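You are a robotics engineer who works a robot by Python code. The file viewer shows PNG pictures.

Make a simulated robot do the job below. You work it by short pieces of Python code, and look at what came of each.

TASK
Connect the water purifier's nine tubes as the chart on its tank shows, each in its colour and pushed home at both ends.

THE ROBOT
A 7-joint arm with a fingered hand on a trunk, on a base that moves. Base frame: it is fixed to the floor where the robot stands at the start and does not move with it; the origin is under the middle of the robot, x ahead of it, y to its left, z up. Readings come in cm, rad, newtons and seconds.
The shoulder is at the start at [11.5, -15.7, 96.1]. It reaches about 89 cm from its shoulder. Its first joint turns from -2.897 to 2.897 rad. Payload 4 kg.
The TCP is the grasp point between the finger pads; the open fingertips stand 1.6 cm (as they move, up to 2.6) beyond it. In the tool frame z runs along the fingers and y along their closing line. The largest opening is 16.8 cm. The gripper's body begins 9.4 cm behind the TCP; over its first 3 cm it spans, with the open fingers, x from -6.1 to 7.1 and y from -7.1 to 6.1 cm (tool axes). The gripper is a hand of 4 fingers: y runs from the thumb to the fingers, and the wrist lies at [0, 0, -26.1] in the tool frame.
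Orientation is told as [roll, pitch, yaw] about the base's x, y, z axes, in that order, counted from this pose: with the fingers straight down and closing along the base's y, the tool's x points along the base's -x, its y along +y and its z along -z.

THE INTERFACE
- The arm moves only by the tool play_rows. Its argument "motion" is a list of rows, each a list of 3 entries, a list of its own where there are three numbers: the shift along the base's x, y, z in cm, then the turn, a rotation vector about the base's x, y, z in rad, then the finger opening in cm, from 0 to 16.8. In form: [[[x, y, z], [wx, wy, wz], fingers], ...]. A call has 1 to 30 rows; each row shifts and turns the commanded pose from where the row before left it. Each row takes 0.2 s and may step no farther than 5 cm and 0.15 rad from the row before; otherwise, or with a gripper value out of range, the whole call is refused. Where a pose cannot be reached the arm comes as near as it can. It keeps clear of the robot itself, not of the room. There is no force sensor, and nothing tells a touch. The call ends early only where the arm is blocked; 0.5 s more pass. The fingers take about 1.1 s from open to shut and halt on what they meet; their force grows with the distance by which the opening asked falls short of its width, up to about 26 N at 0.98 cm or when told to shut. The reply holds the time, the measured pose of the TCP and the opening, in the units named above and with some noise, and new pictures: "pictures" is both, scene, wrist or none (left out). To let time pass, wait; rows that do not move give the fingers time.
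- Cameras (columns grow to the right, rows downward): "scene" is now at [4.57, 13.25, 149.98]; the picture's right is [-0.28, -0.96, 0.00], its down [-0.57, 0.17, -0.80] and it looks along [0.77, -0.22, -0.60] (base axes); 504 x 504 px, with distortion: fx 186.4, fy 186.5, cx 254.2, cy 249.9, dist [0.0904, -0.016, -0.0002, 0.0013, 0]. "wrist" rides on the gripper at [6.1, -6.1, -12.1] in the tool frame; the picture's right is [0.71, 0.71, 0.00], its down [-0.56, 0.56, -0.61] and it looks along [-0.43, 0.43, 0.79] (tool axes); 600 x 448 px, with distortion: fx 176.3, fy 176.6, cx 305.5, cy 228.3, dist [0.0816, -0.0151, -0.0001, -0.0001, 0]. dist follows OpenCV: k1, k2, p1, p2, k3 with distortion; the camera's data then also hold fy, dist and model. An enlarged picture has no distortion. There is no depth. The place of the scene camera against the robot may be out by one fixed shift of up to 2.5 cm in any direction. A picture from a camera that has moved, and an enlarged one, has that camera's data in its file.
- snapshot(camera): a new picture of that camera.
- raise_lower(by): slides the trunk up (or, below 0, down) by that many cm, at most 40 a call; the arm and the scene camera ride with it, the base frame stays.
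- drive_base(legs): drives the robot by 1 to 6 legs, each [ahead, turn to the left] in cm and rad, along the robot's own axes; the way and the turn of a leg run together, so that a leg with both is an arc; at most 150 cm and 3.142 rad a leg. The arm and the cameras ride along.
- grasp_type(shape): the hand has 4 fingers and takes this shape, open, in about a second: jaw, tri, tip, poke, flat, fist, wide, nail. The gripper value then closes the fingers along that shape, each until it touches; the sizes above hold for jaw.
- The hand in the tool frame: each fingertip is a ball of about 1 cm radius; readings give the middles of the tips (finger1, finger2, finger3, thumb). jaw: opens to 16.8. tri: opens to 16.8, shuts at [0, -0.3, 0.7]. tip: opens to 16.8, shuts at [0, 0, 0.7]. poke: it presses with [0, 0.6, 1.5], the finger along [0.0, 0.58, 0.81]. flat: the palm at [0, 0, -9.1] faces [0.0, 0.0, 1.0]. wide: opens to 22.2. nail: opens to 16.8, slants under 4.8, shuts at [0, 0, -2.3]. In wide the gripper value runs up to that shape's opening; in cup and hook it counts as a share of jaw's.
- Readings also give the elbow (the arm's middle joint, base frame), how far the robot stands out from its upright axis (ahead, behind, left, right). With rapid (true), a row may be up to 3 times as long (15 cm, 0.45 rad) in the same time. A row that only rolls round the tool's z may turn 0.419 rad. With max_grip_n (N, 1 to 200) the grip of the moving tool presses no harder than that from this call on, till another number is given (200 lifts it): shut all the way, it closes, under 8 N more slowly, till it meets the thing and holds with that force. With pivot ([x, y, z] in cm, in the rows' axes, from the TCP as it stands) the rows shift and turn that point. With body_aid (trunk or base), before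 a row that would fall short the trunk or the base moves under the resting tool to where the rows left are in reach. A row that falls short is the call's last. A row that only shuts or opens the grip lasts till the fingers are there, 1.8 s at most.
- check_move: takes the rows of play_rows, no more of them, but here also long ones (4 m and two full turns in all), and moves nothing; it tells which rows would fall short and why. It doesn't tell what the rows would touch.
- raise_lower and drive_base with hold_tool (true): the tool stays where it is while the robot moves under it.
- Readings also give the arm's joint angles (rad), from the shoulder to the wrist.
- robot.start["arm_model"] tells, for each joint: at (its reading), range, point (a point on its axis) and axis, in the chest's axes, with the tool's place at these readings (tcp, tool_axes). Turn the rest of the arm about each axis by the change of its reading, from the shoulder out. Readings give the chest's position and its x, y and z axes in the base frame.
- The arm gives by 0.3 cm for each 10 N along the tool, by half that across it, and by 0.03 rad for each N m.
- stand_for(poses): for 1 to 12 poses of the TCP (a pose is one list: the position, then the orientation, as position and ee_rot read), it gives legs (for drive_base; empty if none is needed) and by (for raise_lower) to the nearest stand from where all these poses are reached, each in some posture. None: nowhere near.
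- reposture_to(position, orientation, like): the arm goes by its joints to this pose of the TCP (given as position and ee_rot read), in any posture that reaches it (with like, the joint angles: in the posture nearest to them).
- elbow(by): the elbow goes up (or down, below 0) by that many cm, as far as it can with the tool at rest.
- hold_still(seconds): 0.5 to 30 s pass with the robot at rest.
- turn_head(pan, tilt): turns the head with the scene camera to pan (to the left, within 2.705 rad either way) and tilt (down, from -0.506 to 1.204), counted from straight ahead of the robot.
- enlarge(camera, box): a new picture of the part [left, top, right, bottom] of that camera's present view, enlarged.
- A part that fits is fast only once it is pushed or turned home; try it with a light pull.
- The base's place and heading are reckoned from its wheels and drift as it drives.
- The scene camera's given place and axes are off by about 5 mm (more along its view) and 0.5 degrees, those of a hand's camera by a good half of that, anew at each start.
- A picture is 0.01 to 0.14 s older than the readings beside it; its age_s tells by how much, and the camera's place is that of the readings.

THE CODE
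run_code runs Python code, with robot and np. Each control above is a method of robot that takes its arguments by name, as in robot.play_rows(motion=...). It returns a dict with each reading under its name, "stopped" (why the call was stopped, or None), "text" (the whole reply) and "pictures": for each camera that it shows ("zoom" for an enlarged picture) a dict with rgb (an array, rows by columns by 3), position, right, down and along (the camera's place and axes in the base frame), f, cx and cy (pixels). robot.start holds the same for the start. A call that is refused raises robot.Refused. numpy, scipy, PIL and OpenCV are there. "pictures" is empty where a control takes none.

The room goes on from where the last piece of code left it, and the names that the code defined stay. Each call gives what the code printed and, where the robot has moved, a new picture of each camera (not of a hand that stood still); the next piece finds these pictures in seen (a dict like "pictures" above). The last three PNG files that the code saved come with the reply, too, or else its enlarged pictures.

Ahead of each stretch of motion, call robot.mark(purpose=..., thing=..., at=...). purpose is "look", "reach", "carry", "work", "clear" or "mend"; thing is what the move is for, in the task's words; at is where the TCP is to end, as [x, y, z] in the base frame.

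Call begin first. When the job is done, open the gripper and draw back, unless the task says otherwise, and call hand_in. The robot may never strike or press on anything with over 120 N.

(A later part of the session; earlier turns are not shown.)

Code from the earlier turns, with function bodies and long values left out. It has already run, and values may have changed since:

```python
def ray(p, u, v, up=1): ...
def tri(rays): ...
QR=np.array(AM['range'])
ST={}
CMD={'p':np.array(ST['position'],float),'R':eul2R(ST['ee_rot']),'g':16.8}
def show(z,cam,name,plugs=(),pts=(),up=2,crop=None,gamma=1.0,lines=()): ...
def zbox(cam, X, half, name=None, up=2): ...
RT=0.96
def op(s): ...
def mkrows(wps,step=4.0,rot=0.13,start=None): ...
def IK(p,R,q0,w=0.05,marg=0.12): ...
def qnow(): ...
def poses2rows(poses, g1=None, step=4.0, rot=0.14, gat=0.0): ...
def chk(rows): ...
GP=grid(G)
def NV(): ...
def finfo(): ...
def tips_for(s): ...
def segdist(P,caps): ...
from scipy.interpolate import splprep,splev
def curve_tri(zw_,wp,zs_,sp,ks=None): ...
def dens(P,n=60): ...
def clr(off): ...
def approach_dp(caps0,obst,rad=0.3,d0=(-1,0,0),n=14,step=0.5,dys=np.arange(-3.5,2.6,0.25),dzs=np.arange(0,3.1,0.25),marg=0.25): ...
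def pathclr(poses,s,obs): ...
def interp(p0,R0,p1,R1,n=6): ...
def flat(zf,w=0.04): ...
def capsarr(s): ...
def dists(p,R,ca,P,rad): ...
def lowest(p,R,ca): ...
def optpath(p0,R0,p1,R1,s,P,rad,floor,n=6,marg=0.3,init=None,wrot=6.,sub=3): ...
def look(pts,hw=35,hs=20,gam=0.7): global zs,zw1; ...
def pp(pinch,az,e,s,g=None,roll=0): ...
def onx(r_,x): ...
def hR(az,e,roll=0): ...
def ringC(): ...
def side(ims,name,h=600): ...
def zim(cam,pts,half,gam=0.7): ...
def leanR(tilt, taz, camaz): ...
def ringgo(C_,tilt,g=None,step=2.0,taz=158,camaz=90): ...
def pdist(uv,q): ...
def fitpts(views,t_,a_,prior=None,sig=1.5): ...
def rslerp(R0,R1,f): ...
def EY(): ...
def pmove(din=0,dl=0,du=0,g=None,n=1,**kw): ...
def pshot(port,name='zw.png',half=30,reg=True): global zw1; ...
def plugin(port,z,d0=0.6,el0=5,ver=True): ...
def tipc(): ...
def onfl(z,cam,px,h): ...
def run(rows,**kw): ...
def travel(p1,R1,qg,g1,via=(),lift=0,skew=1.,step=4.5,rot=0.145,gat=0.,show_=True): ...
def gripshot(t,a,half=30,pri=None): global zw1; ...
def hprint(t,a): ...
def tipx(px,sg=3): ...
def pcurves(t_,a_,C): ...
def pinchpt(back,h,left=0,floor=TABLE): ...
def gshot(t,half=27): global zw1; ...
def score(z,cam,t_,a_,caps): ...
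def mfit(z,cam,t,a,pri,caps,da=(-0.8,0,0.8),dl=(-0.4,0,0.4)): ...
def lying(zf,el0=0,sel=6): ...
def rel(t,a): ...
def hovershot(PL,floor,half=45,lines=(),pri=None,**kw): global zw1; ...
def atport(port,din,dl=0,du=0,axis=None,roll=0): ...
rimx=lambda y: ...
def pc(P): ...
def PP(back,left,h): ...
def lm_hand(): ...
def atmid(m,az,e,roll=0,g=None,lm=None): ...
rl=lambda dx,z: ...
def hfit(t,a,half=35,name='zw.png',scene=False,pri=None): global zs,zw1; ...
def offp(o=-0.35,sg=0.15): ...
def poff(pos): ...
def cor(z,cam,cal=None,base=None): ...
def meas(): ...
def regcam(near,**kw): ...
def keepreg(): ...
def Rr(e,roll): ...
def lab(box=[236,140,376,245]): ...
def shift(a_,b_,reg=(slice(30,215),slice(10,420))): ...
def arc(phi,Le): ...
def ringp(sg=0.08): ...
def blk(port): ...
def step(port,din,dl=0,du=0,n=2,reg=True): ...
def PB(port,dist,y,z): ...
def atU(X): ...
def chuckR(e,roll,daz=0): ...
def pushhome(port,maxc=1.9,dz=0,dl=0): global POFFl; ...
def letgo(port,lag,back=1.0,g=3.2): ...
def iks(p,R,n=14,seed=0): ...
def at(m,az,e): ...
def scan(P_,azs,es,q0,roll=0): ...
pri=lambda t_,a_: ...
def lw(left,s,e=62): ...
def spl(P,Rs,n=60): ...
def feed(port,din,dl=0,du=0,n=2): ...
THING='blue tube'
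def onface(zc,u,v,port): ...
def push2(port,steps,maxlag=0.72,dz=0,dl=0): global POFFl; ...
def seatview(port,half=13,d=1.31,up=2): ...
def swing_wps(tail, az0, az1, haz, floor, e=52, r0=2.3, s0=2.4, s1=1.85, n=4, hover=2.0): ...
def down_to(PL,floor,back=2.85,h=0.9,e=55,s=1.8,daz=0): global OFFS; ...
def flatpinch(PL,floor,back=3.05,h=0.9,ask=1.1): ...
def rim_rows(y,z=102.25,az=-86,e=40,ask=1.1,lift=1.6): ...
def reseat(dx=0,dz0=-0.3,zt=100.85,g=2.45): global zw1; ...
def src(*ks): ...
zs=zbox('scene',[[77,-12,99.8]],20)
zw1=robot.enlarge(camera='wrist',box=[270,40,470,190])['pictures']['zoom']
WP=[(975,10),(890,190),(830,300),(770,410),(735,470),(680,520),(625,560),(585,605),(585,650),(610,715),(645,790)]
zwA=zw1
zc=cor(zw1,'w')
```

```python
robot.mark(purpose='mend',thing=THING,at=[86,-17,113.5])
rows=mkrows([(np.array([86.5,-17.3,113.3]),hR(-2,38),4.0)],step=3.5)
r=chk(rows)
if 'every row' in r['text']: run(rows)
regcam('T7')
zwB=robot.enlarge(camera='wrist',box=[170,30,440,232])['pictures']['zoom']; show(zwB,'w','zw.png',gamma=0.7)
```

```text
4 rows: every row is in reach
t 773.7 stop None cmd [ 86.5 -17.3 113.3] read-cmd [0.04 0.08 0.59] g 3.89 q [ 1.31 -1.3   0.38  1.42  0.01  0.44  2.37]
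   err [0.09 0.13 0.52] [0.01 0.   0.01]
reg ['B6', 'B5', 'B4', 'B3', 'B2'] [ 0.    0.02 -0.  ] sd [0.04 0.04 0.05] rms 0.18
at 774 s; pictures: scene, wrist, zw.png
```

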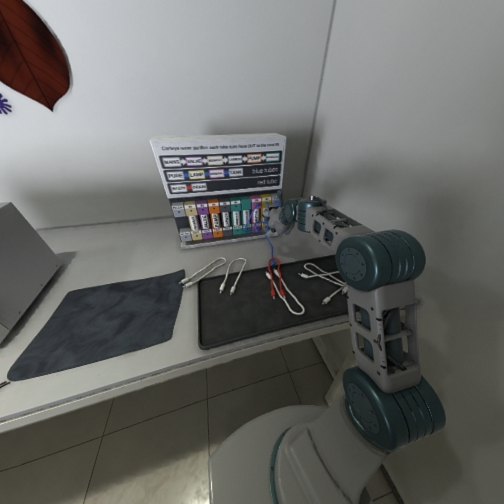

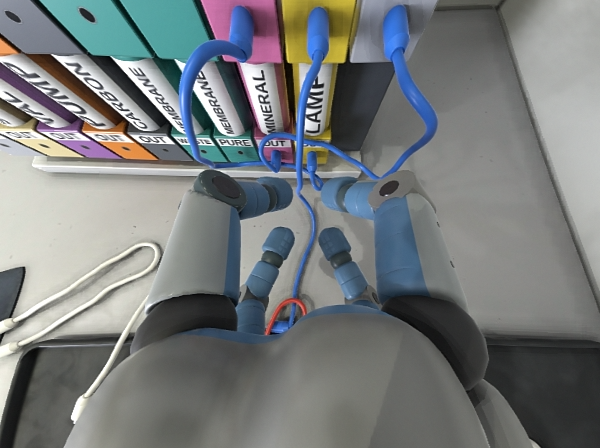

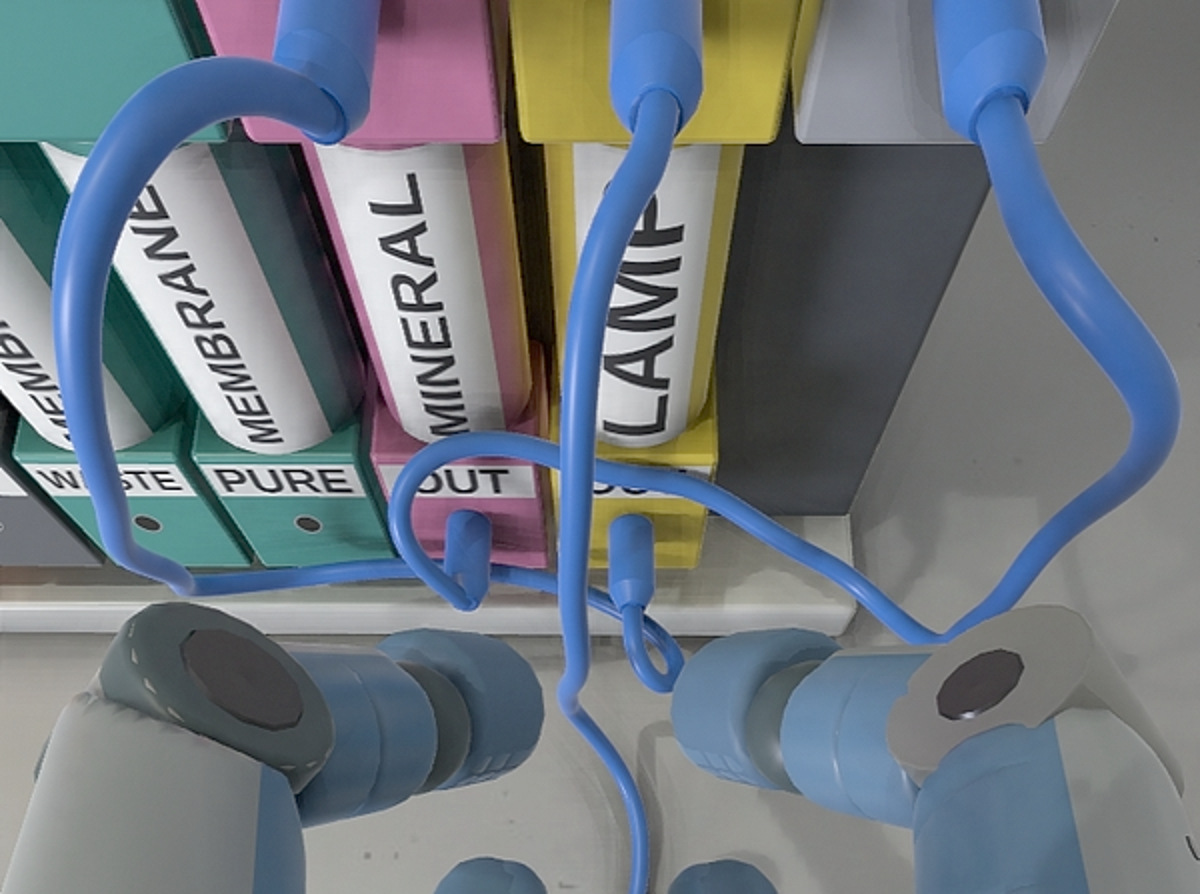

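```python
def ctri(zA,cA,ptsA,zB,cB,ptsB,tol=0.2):
    tck,_=splprep(np.array(ptsB,float).T,s=0,k=min(3,len(ptsB)-1)); cc=np.array(splev(np.linspace(0,1,300),tck)).T
    A=cor(zA,cA); B=cor(zB,cB); rs=[ray(B,*c,2) for c in cc]; out=[]
    for p_ in ptsA:
        rw=ray(A,*p_,2); res=[tri([rw,r_]) for r_ in rs]; e=np.array([sum(e) for X,e in res]); k=int(np.argmin(e))
        print(p_,k,res[k][0].round(2),round(e[k],2)); out.append(res[k][0])
    return np.array(out)
SB=[(660,95),(645,165),(600,250),(581,350),(577,470),(572,600),(576,670),(570,703),(600,742),(630,790),(640,860)]
C8=ctri(zwA,'w',WP,zwB,'w',SB)
print('B7 tube')
C7=ctri(zwA,'w',[(375,280),(420,205),(510,175),(640,200),(760,220),(900,285),(1020,345),(1130,373)],zwB,'w',[(465,600),(415,560),(402,510),(430,460),(500,443),(600,468),(700,490),(800,550),(880,605),(935,638)])
```

```text
(975, 10) 146 [ 92.68 -16.85 115.89] 0.0
(890, 190) 176 [ 92.2  -16.66 114.31] 0.0
(830, 300) 193 [ 92.09 -16.62 112.92] 0.02
(770, 410) 211 [ 92.03 -16.69 111.09] 0.0
(735, 470) 221 [ 91.92 -16.6  110.02] 0.0
(680, 520) 227 [ 92.26 -16.44 108.49] 0.02
(625, 560) 230 [ 92.93 -16.33 106.63] 0.0
(585, 605) 236 [ 93.38 -16.32 104.66] 0.04
(585, 650) 248 [ 93.33 -16.94 102.84] 0.02
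(610, 715) 267 [ 92.57 -18.   100.88] 0.02
(645, 790) 289 [ 90.65 -18.46 100.41] 0.04
B7 tube
(375, 280) 124 [105.93 -15.77 101.01] 0.0
(420, 205) 71 [ 97.87 -12.97 110.24] 0.0
(510, 175) 63 [ 95.51 -13.21 112.56] 0.0
(640, 200) 149 [ 98.74 -17.77 108.62] 0.0
(760, 220) 21 [ 91.17 -14.07 115.34] 0.02
(900, 285) 234 [ 97.07 -23.22 107.13] 0.02
(1020, 345) 272 [ 95.48 -25.4  106.78] 0.02
(1130, 373) 299 [ 93.98 -26.64 107.34] 0.1
at 774 s; pictures: none, as the robot has not moved
```

```python
OFFS=meas()[0]-CMD['p']
def atring(c,R,g=None): return np.array(c,float)-R[:,2]*0.62-OFFS,R,g
w=atring([92.05,-16.65,111.5],hR(-2,48),4.0)
robot.mark(purpose='mend',thing=THING,at=w[0].tolist())
rows=mkrows([w],step=2.0)+[[[0,0,0],[0,0,0],2.6]]
r=chk(rows)
if 'every row' in r['text']: run(rows,max_grip_n=5)
regcam('B6'); print(tipc()); finfo()
zw1=zbox('wrist',[tipc()],60); show(zw1,'w','zw.png',gamma=0.6,lines=[C8],pts=[tipc()])
zs=zbox('scene',[tipc()],24); show(zs,'s','zs.png',gamma=0.6,lines=[C8],pts=[tipc()])
```

```text
4 rows: every row is in reach
t 775.8 stop None cmd [ 91.54 -16.78 111.44] read-cmd [-0.07  0.18  0.62] g 2.79 q [ 1.05 -1.01  0.56  1.1  -0.02  0.75  2.36]
   err [-0.02  0.27  0.54] [ 0.01 -0.    0.01]
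reg ['B6', 'B5', 'B3', 'B2'] [-0.11 -0.07 -0.04] sd [0.02 0.02 0.03] rms 0.67
[ 91.74 -16.53 111.63]
g 2.79 tips(u,w,z): cam side [ 1.09 -1.1   0.49] [1.42 1.36 0.52] far side [-1.24 -1.2   0.37] [-1.17  1.16  0.39] z world [112.3  110.84 110.88 112.52]
at 776 s; pictures: scene, wrist, zw.png, zs.png
```

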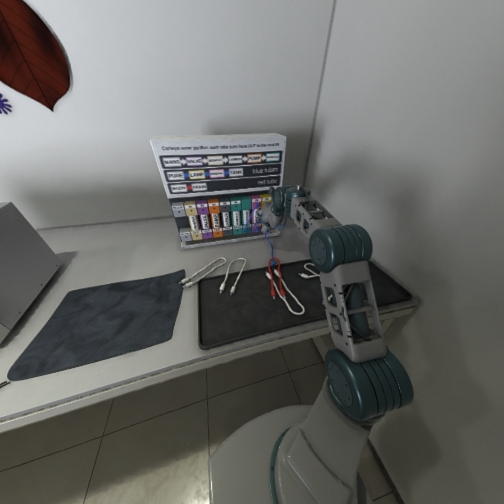

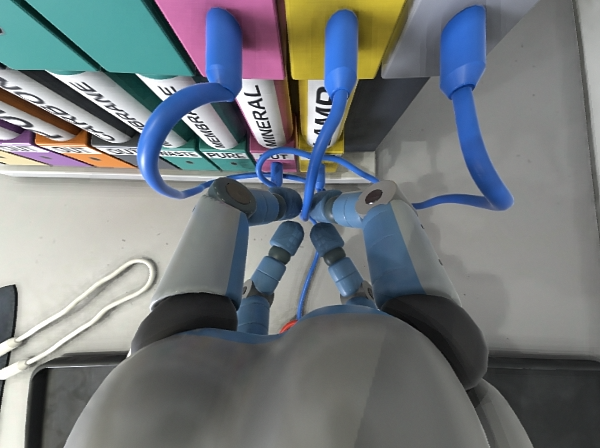

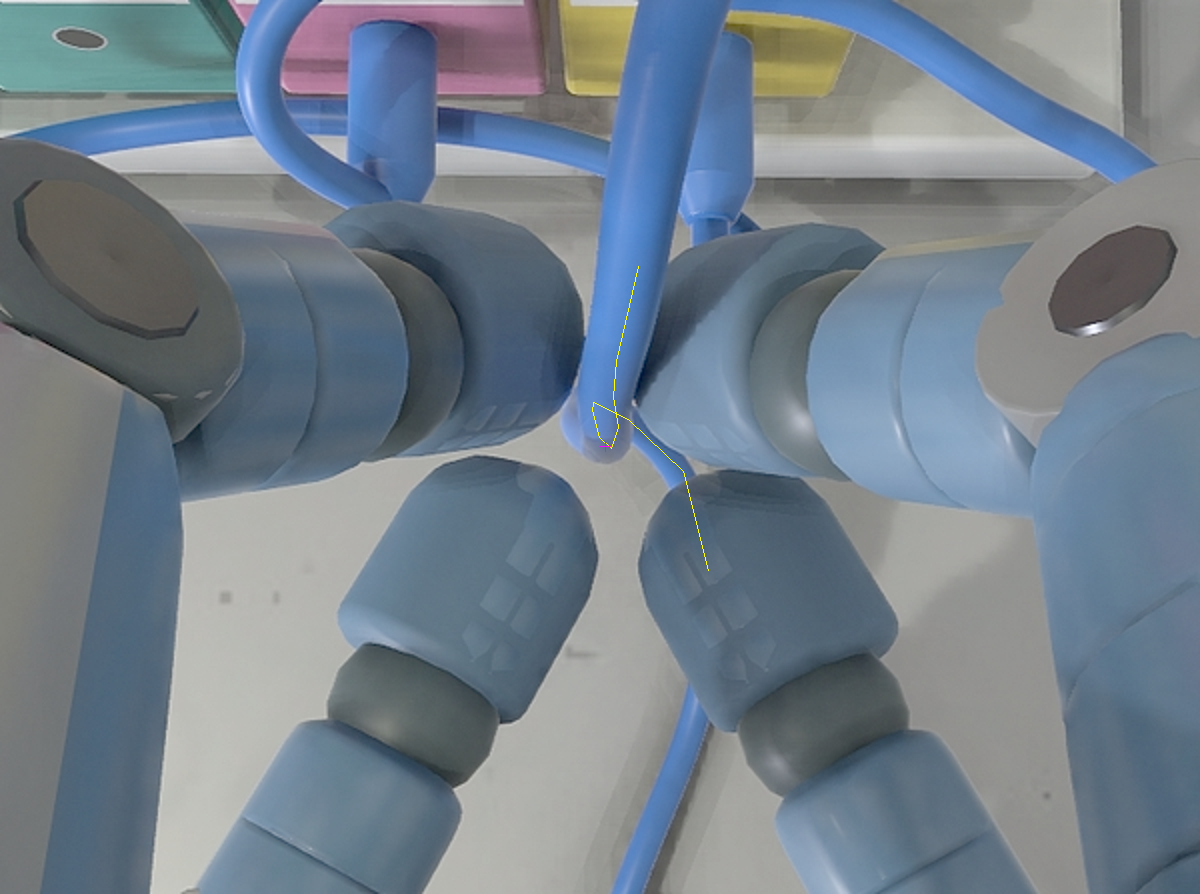

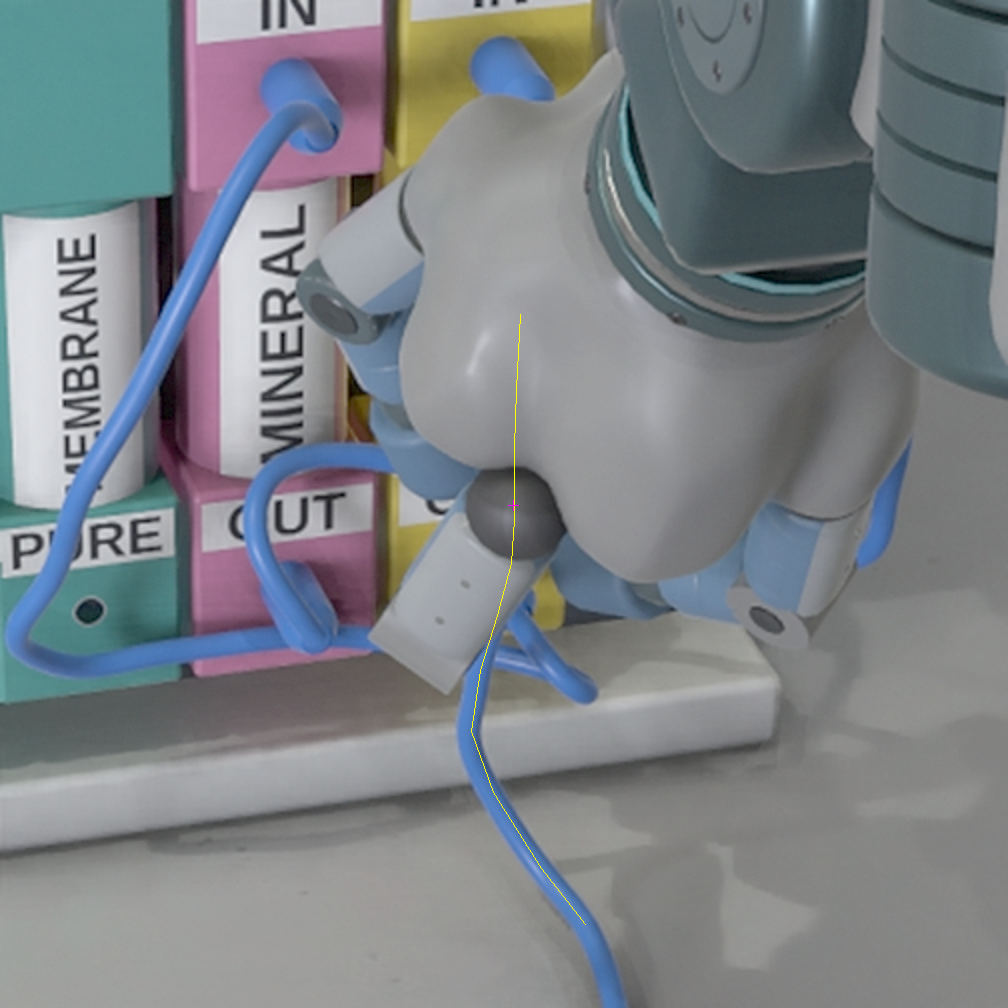

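```python
print(RT,op(1.0),op(1.15),op(1.2))
print(ST['fingertips'])
pmove(0.2,-0.05,-0.1,g=1.85,max_grip_n=14)
finfo(); zw1=zbox('wrist',[tipc()],40); show(zw1,'w','zw.png',gamma=0.6,pts=[tipc()])
```

```text
0.96 0.9084271247461904 1.3326911934581185 1.4741125496954282
[[1.55, 0.01, 0.49], [-0.03, 1.72, 0.37], [-1.65, 0.01, 0.39], [0.04, -1.97, 0.52]]
t 776.5 stop None cmd [ 91.74 -16.84 111.34] read-cmd [-0.07  0.17  0.58] g 1.85 q [ 1.04 -1.    0.57  1.09 -0.02  0.75  2.36]
   err [-0.02  0.15  0.41] [ 0.01 -0.    0.  ]
g 1.85 tips(u,w,z): cam side [ 1.15 -1.18  0.57] [1.22 1.23 0.6 ] far side [-1.29 -1.2   0.51] [-1.22  1.21  0.59] z world [112.09 110.49 110.5  112.12]
at 776 s; pictures: scene, wrist, zw.png
```

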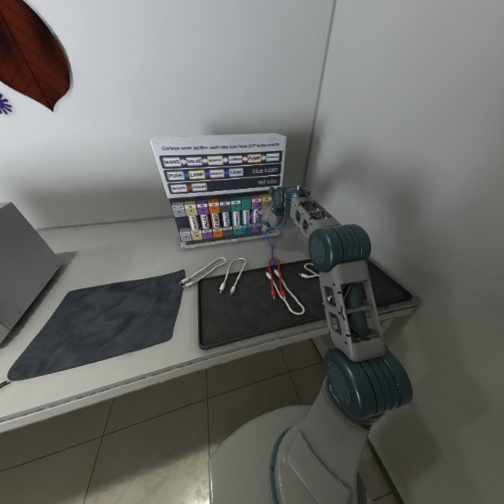

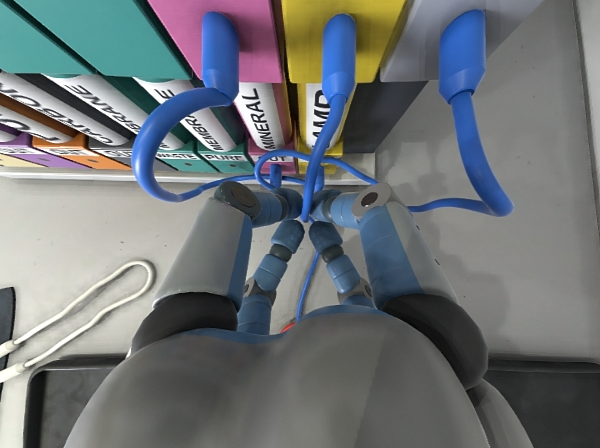

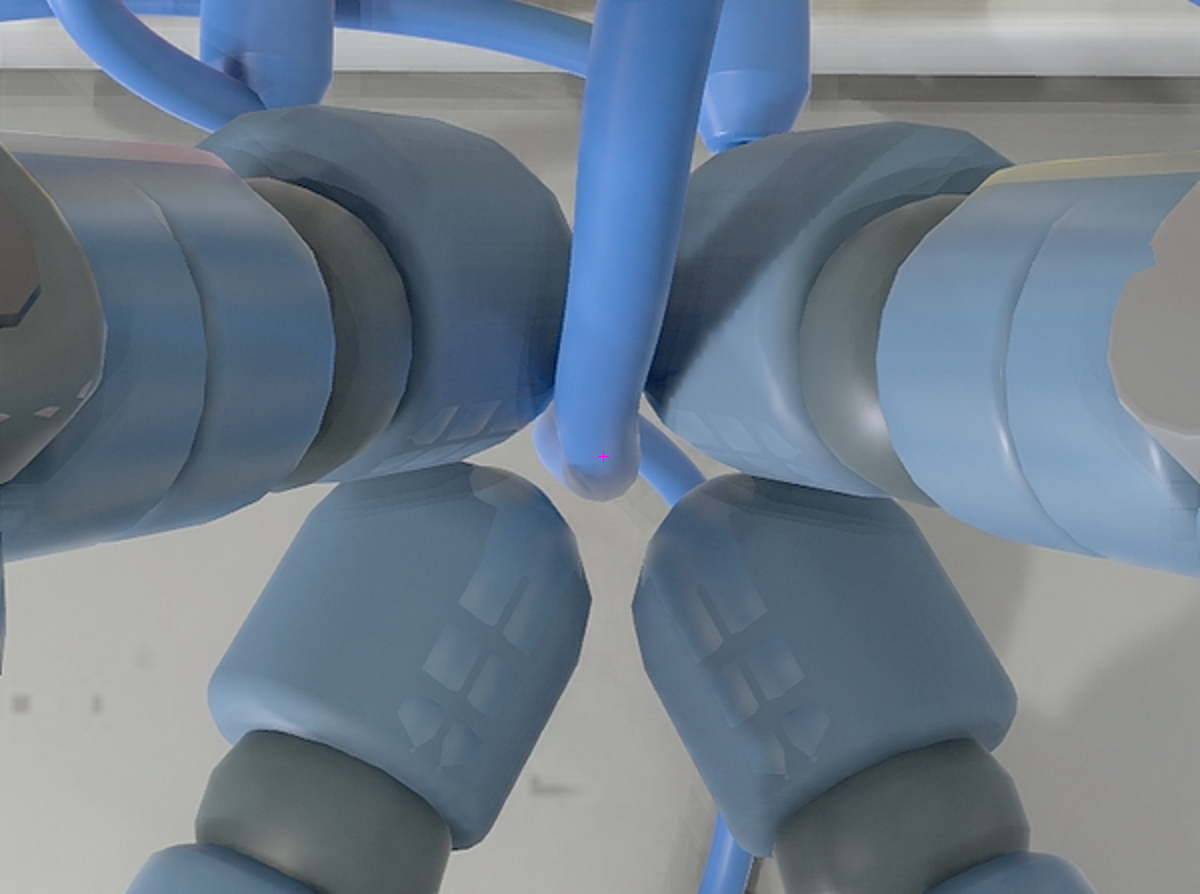

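```python
OFFS=meas()[0]-CMD['p']
WPS=[([88.3,-19,110],5,60),([86,-28.5,105.8],35,80),([82.3,-36.5,106],50,98),([79.5,-41.5,106.5],54,106)]
P=[CMD['p'].copy()]; Rs=[CMD['R']]; q=qnow()
for c,az,e in WPS:
    p_,R_,_=atring(c,hR(az,e)); P.append(p_); Rs.append(R_); q,er=IK(p_,R_,q); print(c,q.round(2),er,np.linalg.norm(np.array(c)-[96,-18.2,119.16]).round(1))
rows=poses2rows(spl(P,Rs),None,step=2.2,rot=0.12)
for r_ in rows: r_[2]=1.5
r=chk(rows); print(r['text'][:600])
```

```text
[88.3, -19, 110] [ 0.99 -0.82  0.61  0.97 -0.26  1.04  2.35] 0.0 12.0
[86, -28.5, 105.8] [ 0.52 -0.03  0.81  0.7  -0.58  1.4   1.85] 3.1 19.6
[82.3, -36.5, 106] [ 0.48  0.07  1.09  0.15 -0.35  1.8   1.26] 3.78 26.4
[79.5, -41.5, 106.5] [ 0.53  0.1   1.13  0.05 -0.66  1.86  1.38] 4.84 31.2
14 rows: would fall short: row 5, 6, 7, 8, 9, 10, 11, 12 (row 5: the arm can't take that pose from this posture; short by 1.6 cm and 0.105 rad; no clear posture reaches the last pose from here; it does with the base 10.0 cm ahead and 0.0 t
would fall short: row 5, 6, 7, 8, 9, 10, 11, 12 (row 5: the arm can't take that pose from this posture; short by 1.6 cm and 0.105 rad; no clear posture reaches the last pose from here; it does with the base 10.0 cm ahead and 0.0 to the left; it does with the tool turned by [0.087, -0.506, 0.105] rad about the base axes; with body_aid the robot looks for a place from which the rows are in reach)
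fingertips at the last pose, as now bent (base frame): [[81.0, -41.3, 106.3], [79.8, -43.2, 107.1], [77.8, -41.8, 107.0], [79.1, -39.9, 106.3]]
at 776 s; pictures: scene, wrist
```

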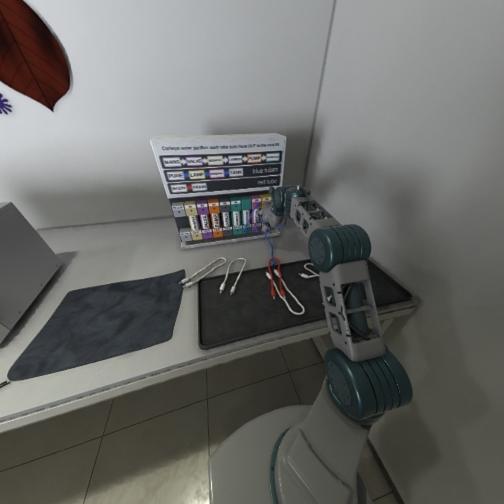

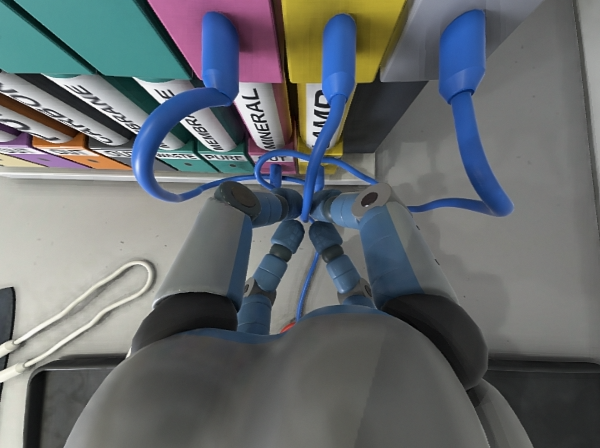

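```python
TL=GP['T8']-NV()*2.8
for azt in (55,40,25,10,-10,-30):
    o=[]
    for rad,z in ((10,108),(17,106),(24,106),(30,106),(34,104.5)):
        c=TL-rad*np.array([np.cos(np.radians(azt)),np.sin(np.radians(azt)),0]); c[2]=z; best=None; q=qnow()
        for e in range(50,131,5):
            p_,R_,_=atring(c,hR(azt,e)); q,er=IK(p_,R_,q)
            if er<0.1: best=(e,q.round(1).tolist())
            else: break
        o.append((c.round(0).tolist(),best[0] if best else None))
    print(azt,o,best)
zs=zbox('scene',[[75,10,100],[50,10,100],[75,-45,100],[50,-45,100]],5); show(zs,'s','zs.png',gamma=0.6)
```

```text
55 [([90.0, -26.0, 108.0], None), ([86.0, -32.0, 106.0], None), ([82.0, -38.0, 106.0], None), ([79.0, -43.0, 106.0], None), ([77.0, -46.0, 104.0], None)] None
40 [([88.0, -25.0, 108.0], None), ([83.0, -29.0, 106.0], None), ([78.0, -34.0, 106.0], None), ([73.0, -38.0, 106.0], None), ([70.0, -40.0, 104.0], None)] None
25 [([87.0, -22.0, 108.0], 60), ([81.0, -25.0, 106.0], 75), ([74.0, -28.0, 106.0], 105), ([69.0, -31.0, 106.0], 90), ([65.0, -33.0, 104.0], 95)] (95, [1.1, -0.7, 0.5, 1.3, 0.5, 1.4, 1.1])
10 [([86.0, -20.0, 108.0], 70), ([79.0, -21.0, 106.0], 100), ([72.0, -22.0, 106.0], 95), ([66.0, -23.0, 106.0], 95), ([63.0, -24.0, 104.0], 105)] (105, [0.4, -0.2, 0.4, 1.4, 1.3, 1.5, 0.7])
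-10 [([86.0, -16.0, 108.0], 85), ([79.0, -15.0, 106.0], 100), ([72.0, -14.0, 106.0], 115), ([66.0, -13.0, 106.0], 120), ([63.0, -12.0, 104.0], 130)] (130, [0.3, -0.1, 0.5, 1.4, -0.1, 1.9, 2.4])
-30 [([87.0, -13.0, 108.0], 75), ([81.0, -10.0, 106.0], 100), ([75.0, -6.0, 106.0], 110), ([70.0, -3.0, 106.0], 120), ([67.0, -1.0, 104.0], 125)] (125, [-0.1, 0.2, 0.6, 1.3, 0.7, 1.9, 2.1])
at 776 s; pictures: zs.png
```

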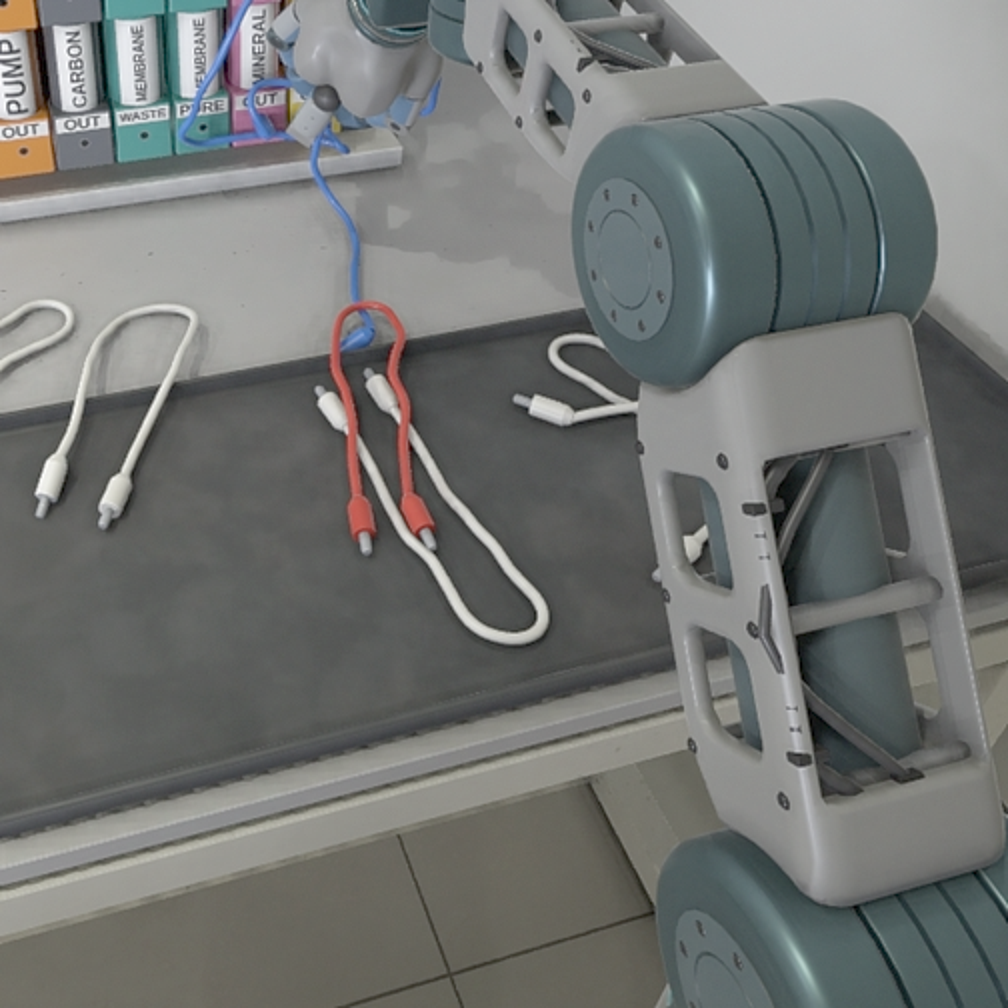

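```python
def ringpath(WPS,g,step=2.4,rot=0.12):
    P=[CMD['p'].copy()]; Rs=[CMD['R']]; q=qnow()
    for c,az,e in WPS:
        p_,R_,_=atring(c,hR(az,e)); P.append(p_); Rs.append(R_); q,er=IK(p_,R_,q); print(c,q.round(2),er,np.linalg.norm(np.array(c)-TL).round(1))
    rows=poses2rows(spl(P,Rs),None,step=step,rot=rot)
    for r_ in rows: r_[2]=g
    r=chk(rows); return rows,'every row' in r['text']
rows,ok=ringpath([([88.5,-14,110.5],-12,56),([85.3,-6.5,108],-36,66),([80,-2,108.8],-42,84)],1.5)
if ok:
    robot.mark(purpose='mend',thing=THING,at=[80,-2,109])
    run(rows); finfo()
    zw1=zbox('wrist',[tipc()],80); show(zw1,'w','zw.png',gamma=0.6)
    zs=zbox('scene',[tipc(),TL,[75,-15,100]],14); show(zs,'s','zs.png',gamma=0.6)
```

```text
[88.5, -14, 110.5] [ 0.95 -1.06  0.5   1.16  0.28  0.89  2.4 ] 0.0 12.2
[85.3, -6.5, 108] [ 0.55 -0.88  0.54  1.12  0.82  1.1   2.51] 0.0 19.4
[80, -2, 108.8] [ 0.17 -0.37  0.47  1.12  0.83  1.46  2.46] 0.0 25.0
9 rows: every row is in reach
t 778.8 stop None cmd [ 79.98  -2.1  109.01] read-cmd [0.07 0.23 0.75] g 1.48 q [ 0.14 -0.34  0.49  1.07  0.94  1.48  2.34]
   err [0.16 0.32 0.64] [ 0.01 -0.01  0.  ]
g 1.48 tips(u,w,z): cam side [ 1.22 -1.2   0.71] [1.22 1.23 0.6 ] far side [-1.09 -1.15  0.63] [-1.24  1.17  0.75] z world [109.06 108.9  108.79 109.2 ]
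at 779 s; pictures: scene, wrist, zw.png, zs.png
```

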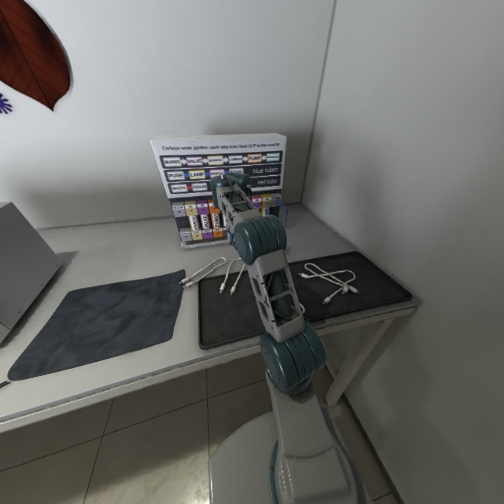

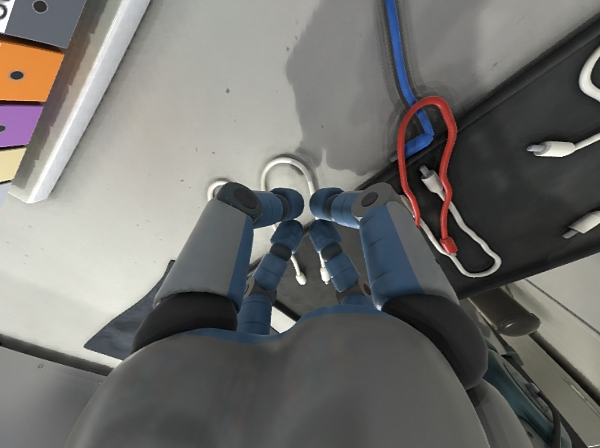

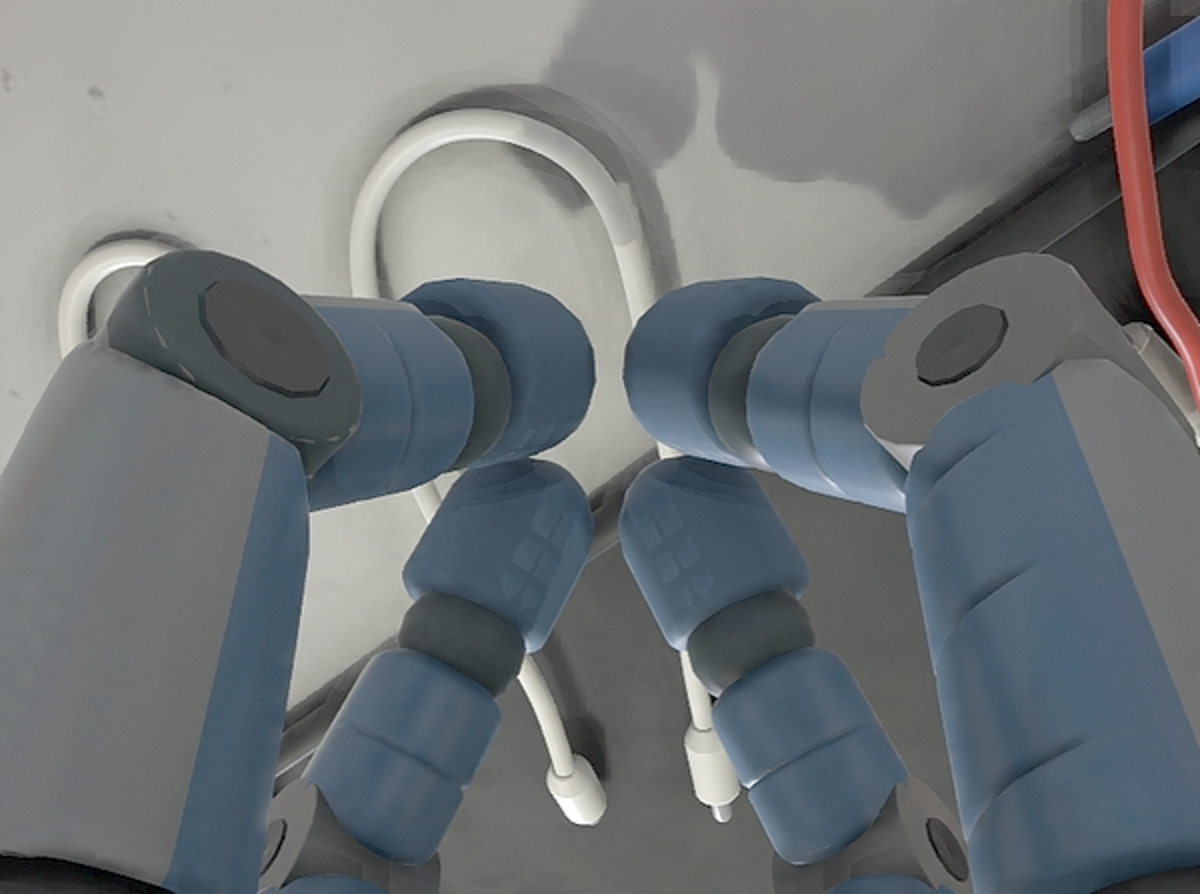

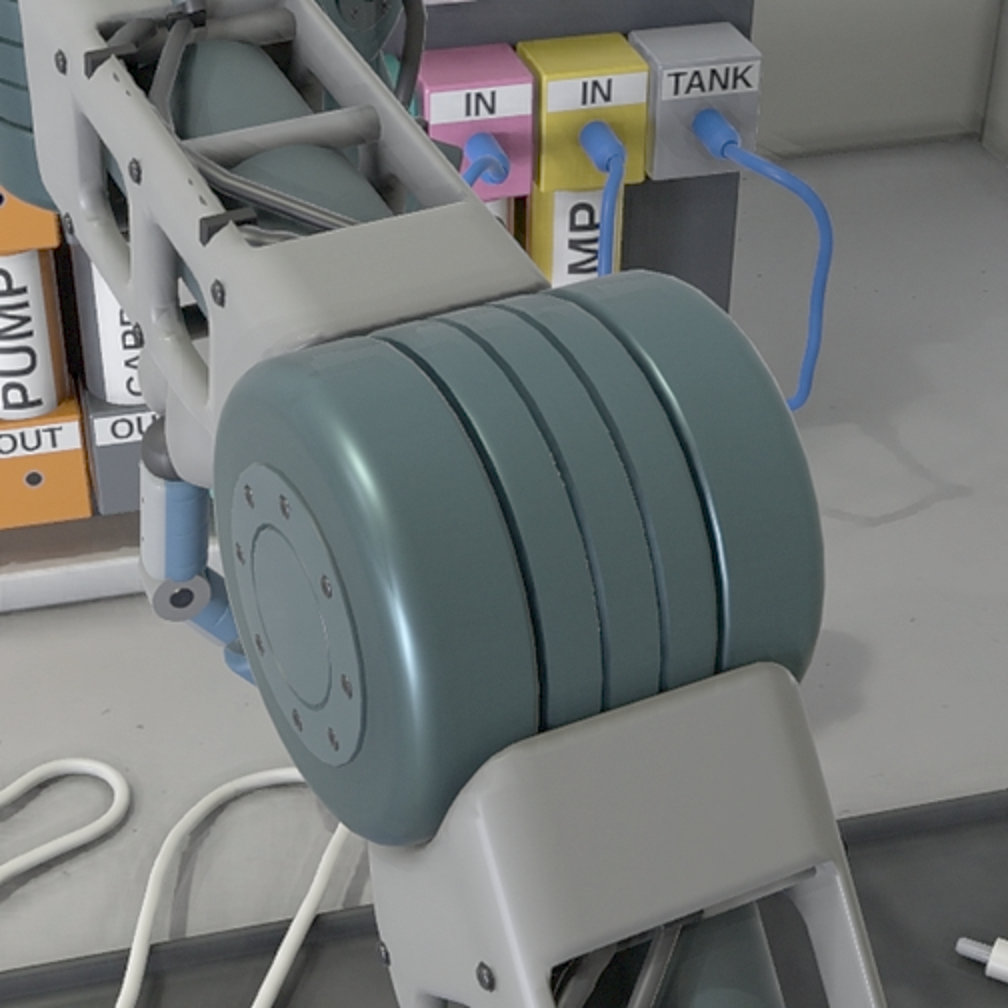

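```python
robot.mark(purpose='mend',thing=THING,at=[88,-16.8,113])
P=[CMD['p'].copy()]+[atring(c,hR(az,e))[0] for c,az,e in (([83,-10,112],-20,62),([88.5,-16.6,113.2],-2,48))]
rows=poses2rows(spl(P,[CMD['R'],hR(-20,62),hR(-2,48)]),4.0,step=4,rot=0.14)
r=chk(rows)
if 'every row' in r['text']: run(rows,max_grip_n=200)
regcam('B6'); finfo()
zwB=robot.enlarge(camera='wrist',box=[170,30,440,232])['pictures']['zoom']; show(zwB,'w','zw.png',gamma=0.7,lines=[C8])
zs=zbox('scene',[[92,-17,108]],28); show(zs,'s','zs.png',gamma=0.6,lines=[C8])
```

```text
7 rows: every row is in reach
t 780.9 stop None cmd [ 88.11 -16.73 113.26] read-cmd [-0.23  0.09  0.56] g 4.02 q [ 1.5  -1.52  1.02  0.17  0.08  1.22  2.32]
   err [-0.06  0.02  0.58] [0.01 0.   0.01]
reg ['B6', 'B5', 'B3', 'B2', 'B1'] [-0.05  0.1  -0.01] sd [0.02 0.02 0.03] rms 0.39
g 4.02 tips(u,w,z): cam side [ 2.09 -2.11  0.69] [2.05 2.05 0.62] far side [-2.18 -2.12  0.69] [-2.04  2.02  0.69] z world [114.69 111.84 111.95 114.74]
at 781 s; pictures: scene, wrist, zw.png, zs.png
```

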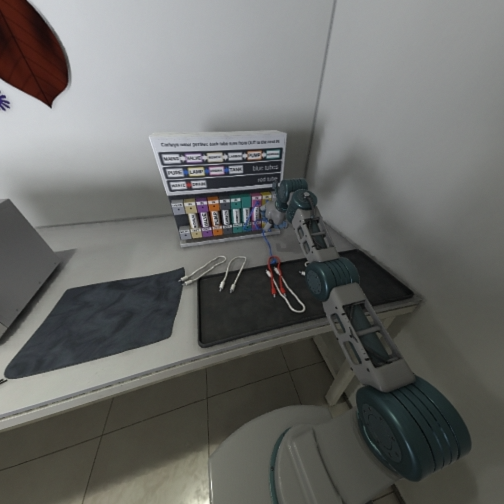

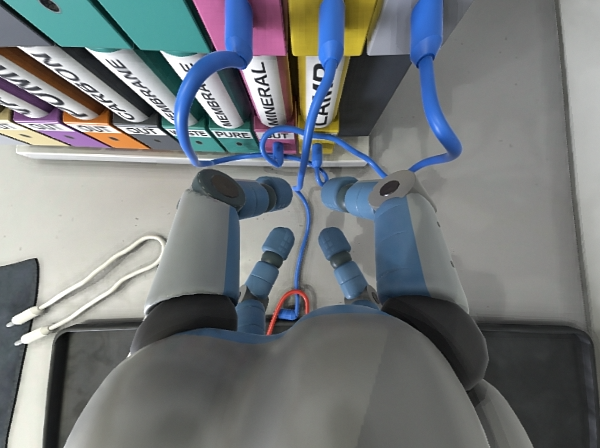

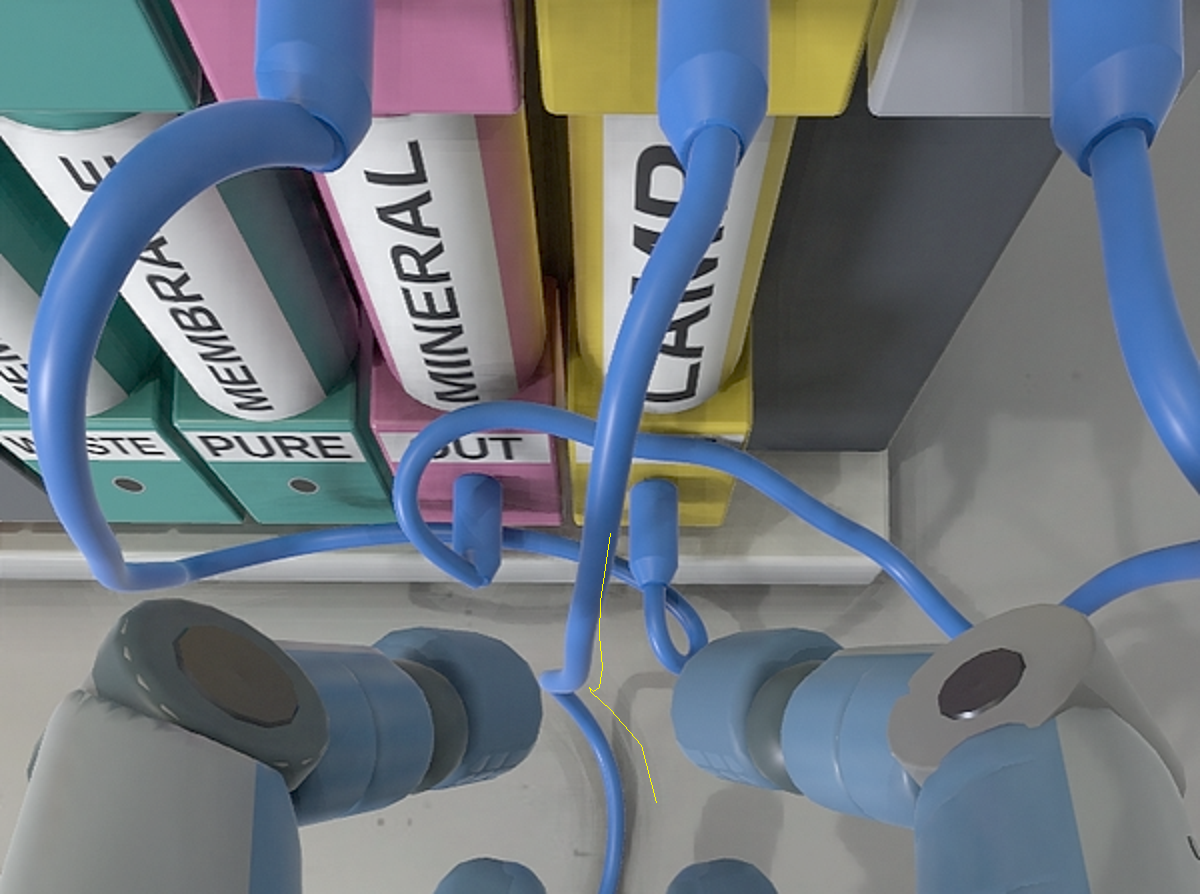

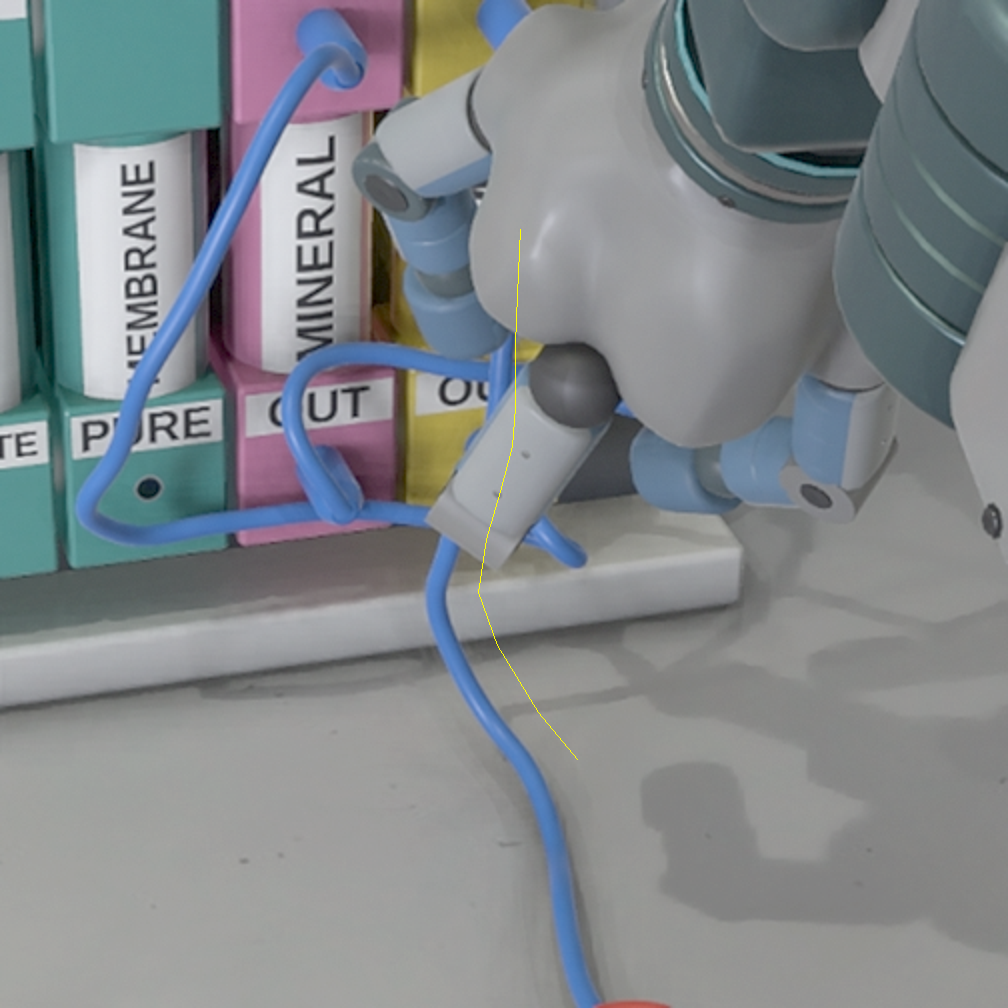

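```python
OFFS=meas()[0]-CMD['p']
w=atring([92.2,-16.15,111.5],hR(-2,48),4.0)
robot.mark(purpose='mend',thing=THING,at=w[0].tolist())
rows=mkrows([w],step=2.0)+[[[0,0,0],[0,0,0],1.0]]
r=chk(rows)
if 'every row' in r['text']: run(rows)
regcam('B6'); print(tipc()); finfo()
zw1=zbox('wrist',[tipc()],40); show(zw1,'w','zw.png',gamma=0.6,pts=[tipc()])
```

```text
4 rows: every row is in reach
t 783.1 stop None cmd [ 91.9  -16.26 111.39] read-cmd [-0.13  0.02  0.73] g 1.41 q [ 1.37 -1.39  1.04  0.28  0.05  1.09  2.35]
   err [0.04 0.11 0.65] [0.01 0.   0.01]
reg ['B6', 'B5', 'B3', 'B2'] [-0.06 -0.08 -0.12] sd [0.02 0.02 0.03] rms 0.51
[ 92.23 -16.19 111.64]
g 1.41 tips(u,w,z): cam side [ 0.8  -0.81  0.43] [0.96 0.91 0.49] far side [-0.65 -0.75  0.39] [-0.82  0.85  0.5 ] z world [112.13 111.2  111.01 112.21]
at 783 s; pictures: scene, wrist, zw.png
```

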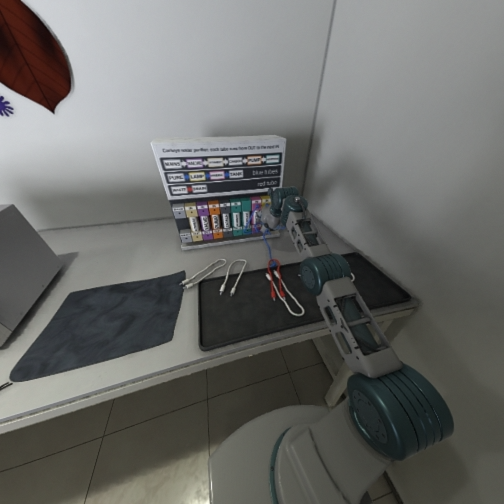

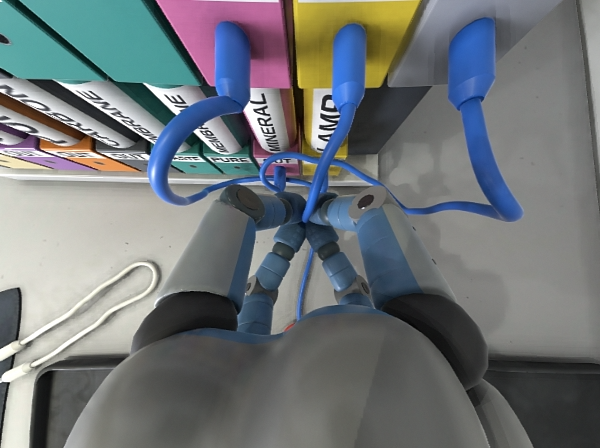

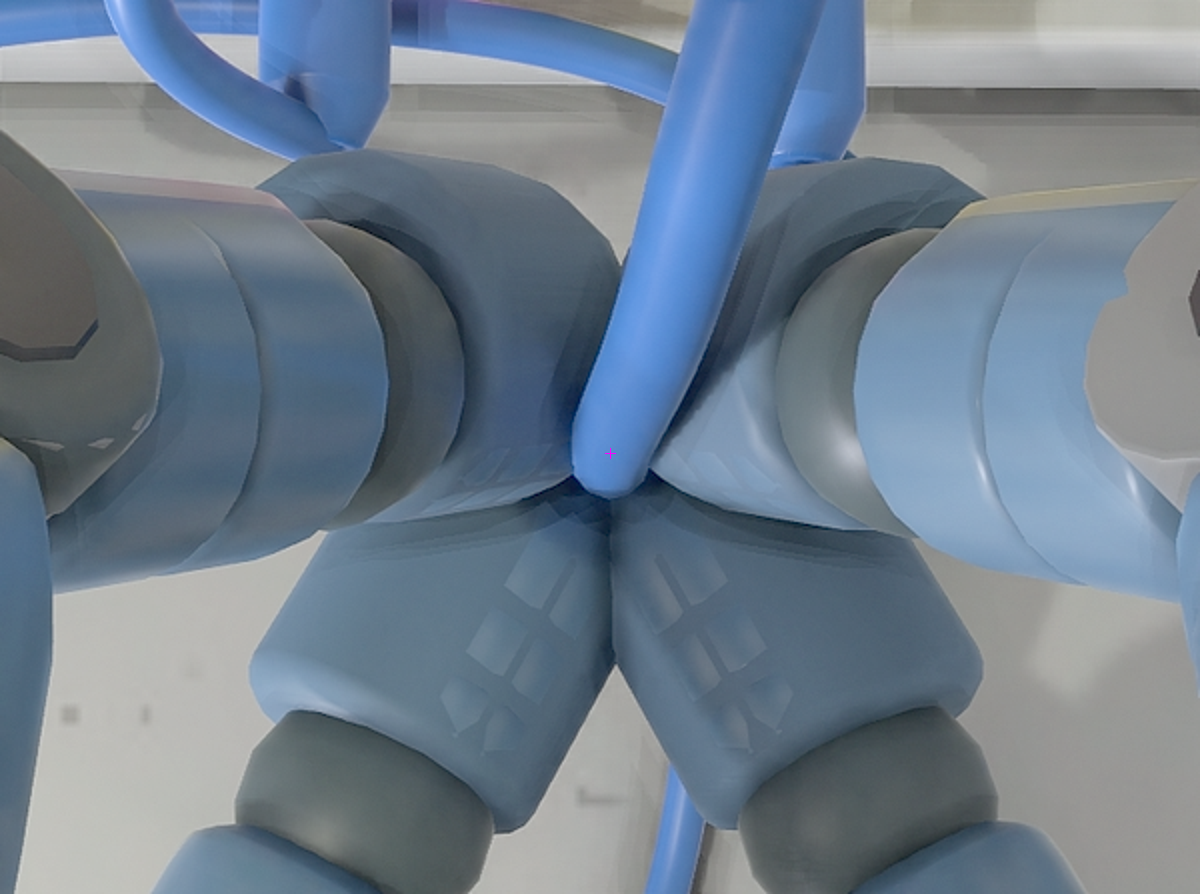

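```python
rows,ok=ringpath([([89.5,-14.8,110.8],-8,53),([87,-10.5,109],-24,60)],1.0,step=1.8)
if ok:
    robot.mark(purpose='mend',thing=THING,at=[87,-10.5,109])
    run(rows); finfo()
    zw1=zbox('wrist',[tipc()],60); show(zw1,'w','zw.png',gamma=0.6)
    zs=zbox('scene',[tipc(),TL,[75,-15,100]],14); show(zs,'s','zs.png',gamma=0.6)
```

```text
[89.5, -14.8, 110.8] [ 1.37 -1.5   0.96  0.42  0.35  1.11  2.25] 0.0 11.1
[87, -10.5, 109] [ 1.06 -1.38  0.82  0.67  0.83  1.1   2.24] 0.0 15.6
5 rows: every row is in reach
t 785.4 stop None cmd [ 86.83 -10.49 108.97] read-cmd [ 0.   -0.15  0.49] g 0.99 q [ 1.06 -1.38  0.84  0.62  0.86  1.13  2.2 ]
   err [-0.04 -0.14  0.35] [ 0.01 -0.    0.01]
g 0.99 tips(u,w,z): cam side [ 1.01 -1.03  0.76] [0.96 1.07 0.72] far side [-0.95 -1.    0.69] [-0.91  1.01  0.75] z world [109.16 108.24 108.22 109.18]
at 785 s; pictures: scene, wrist, zw.png, zs.png
```

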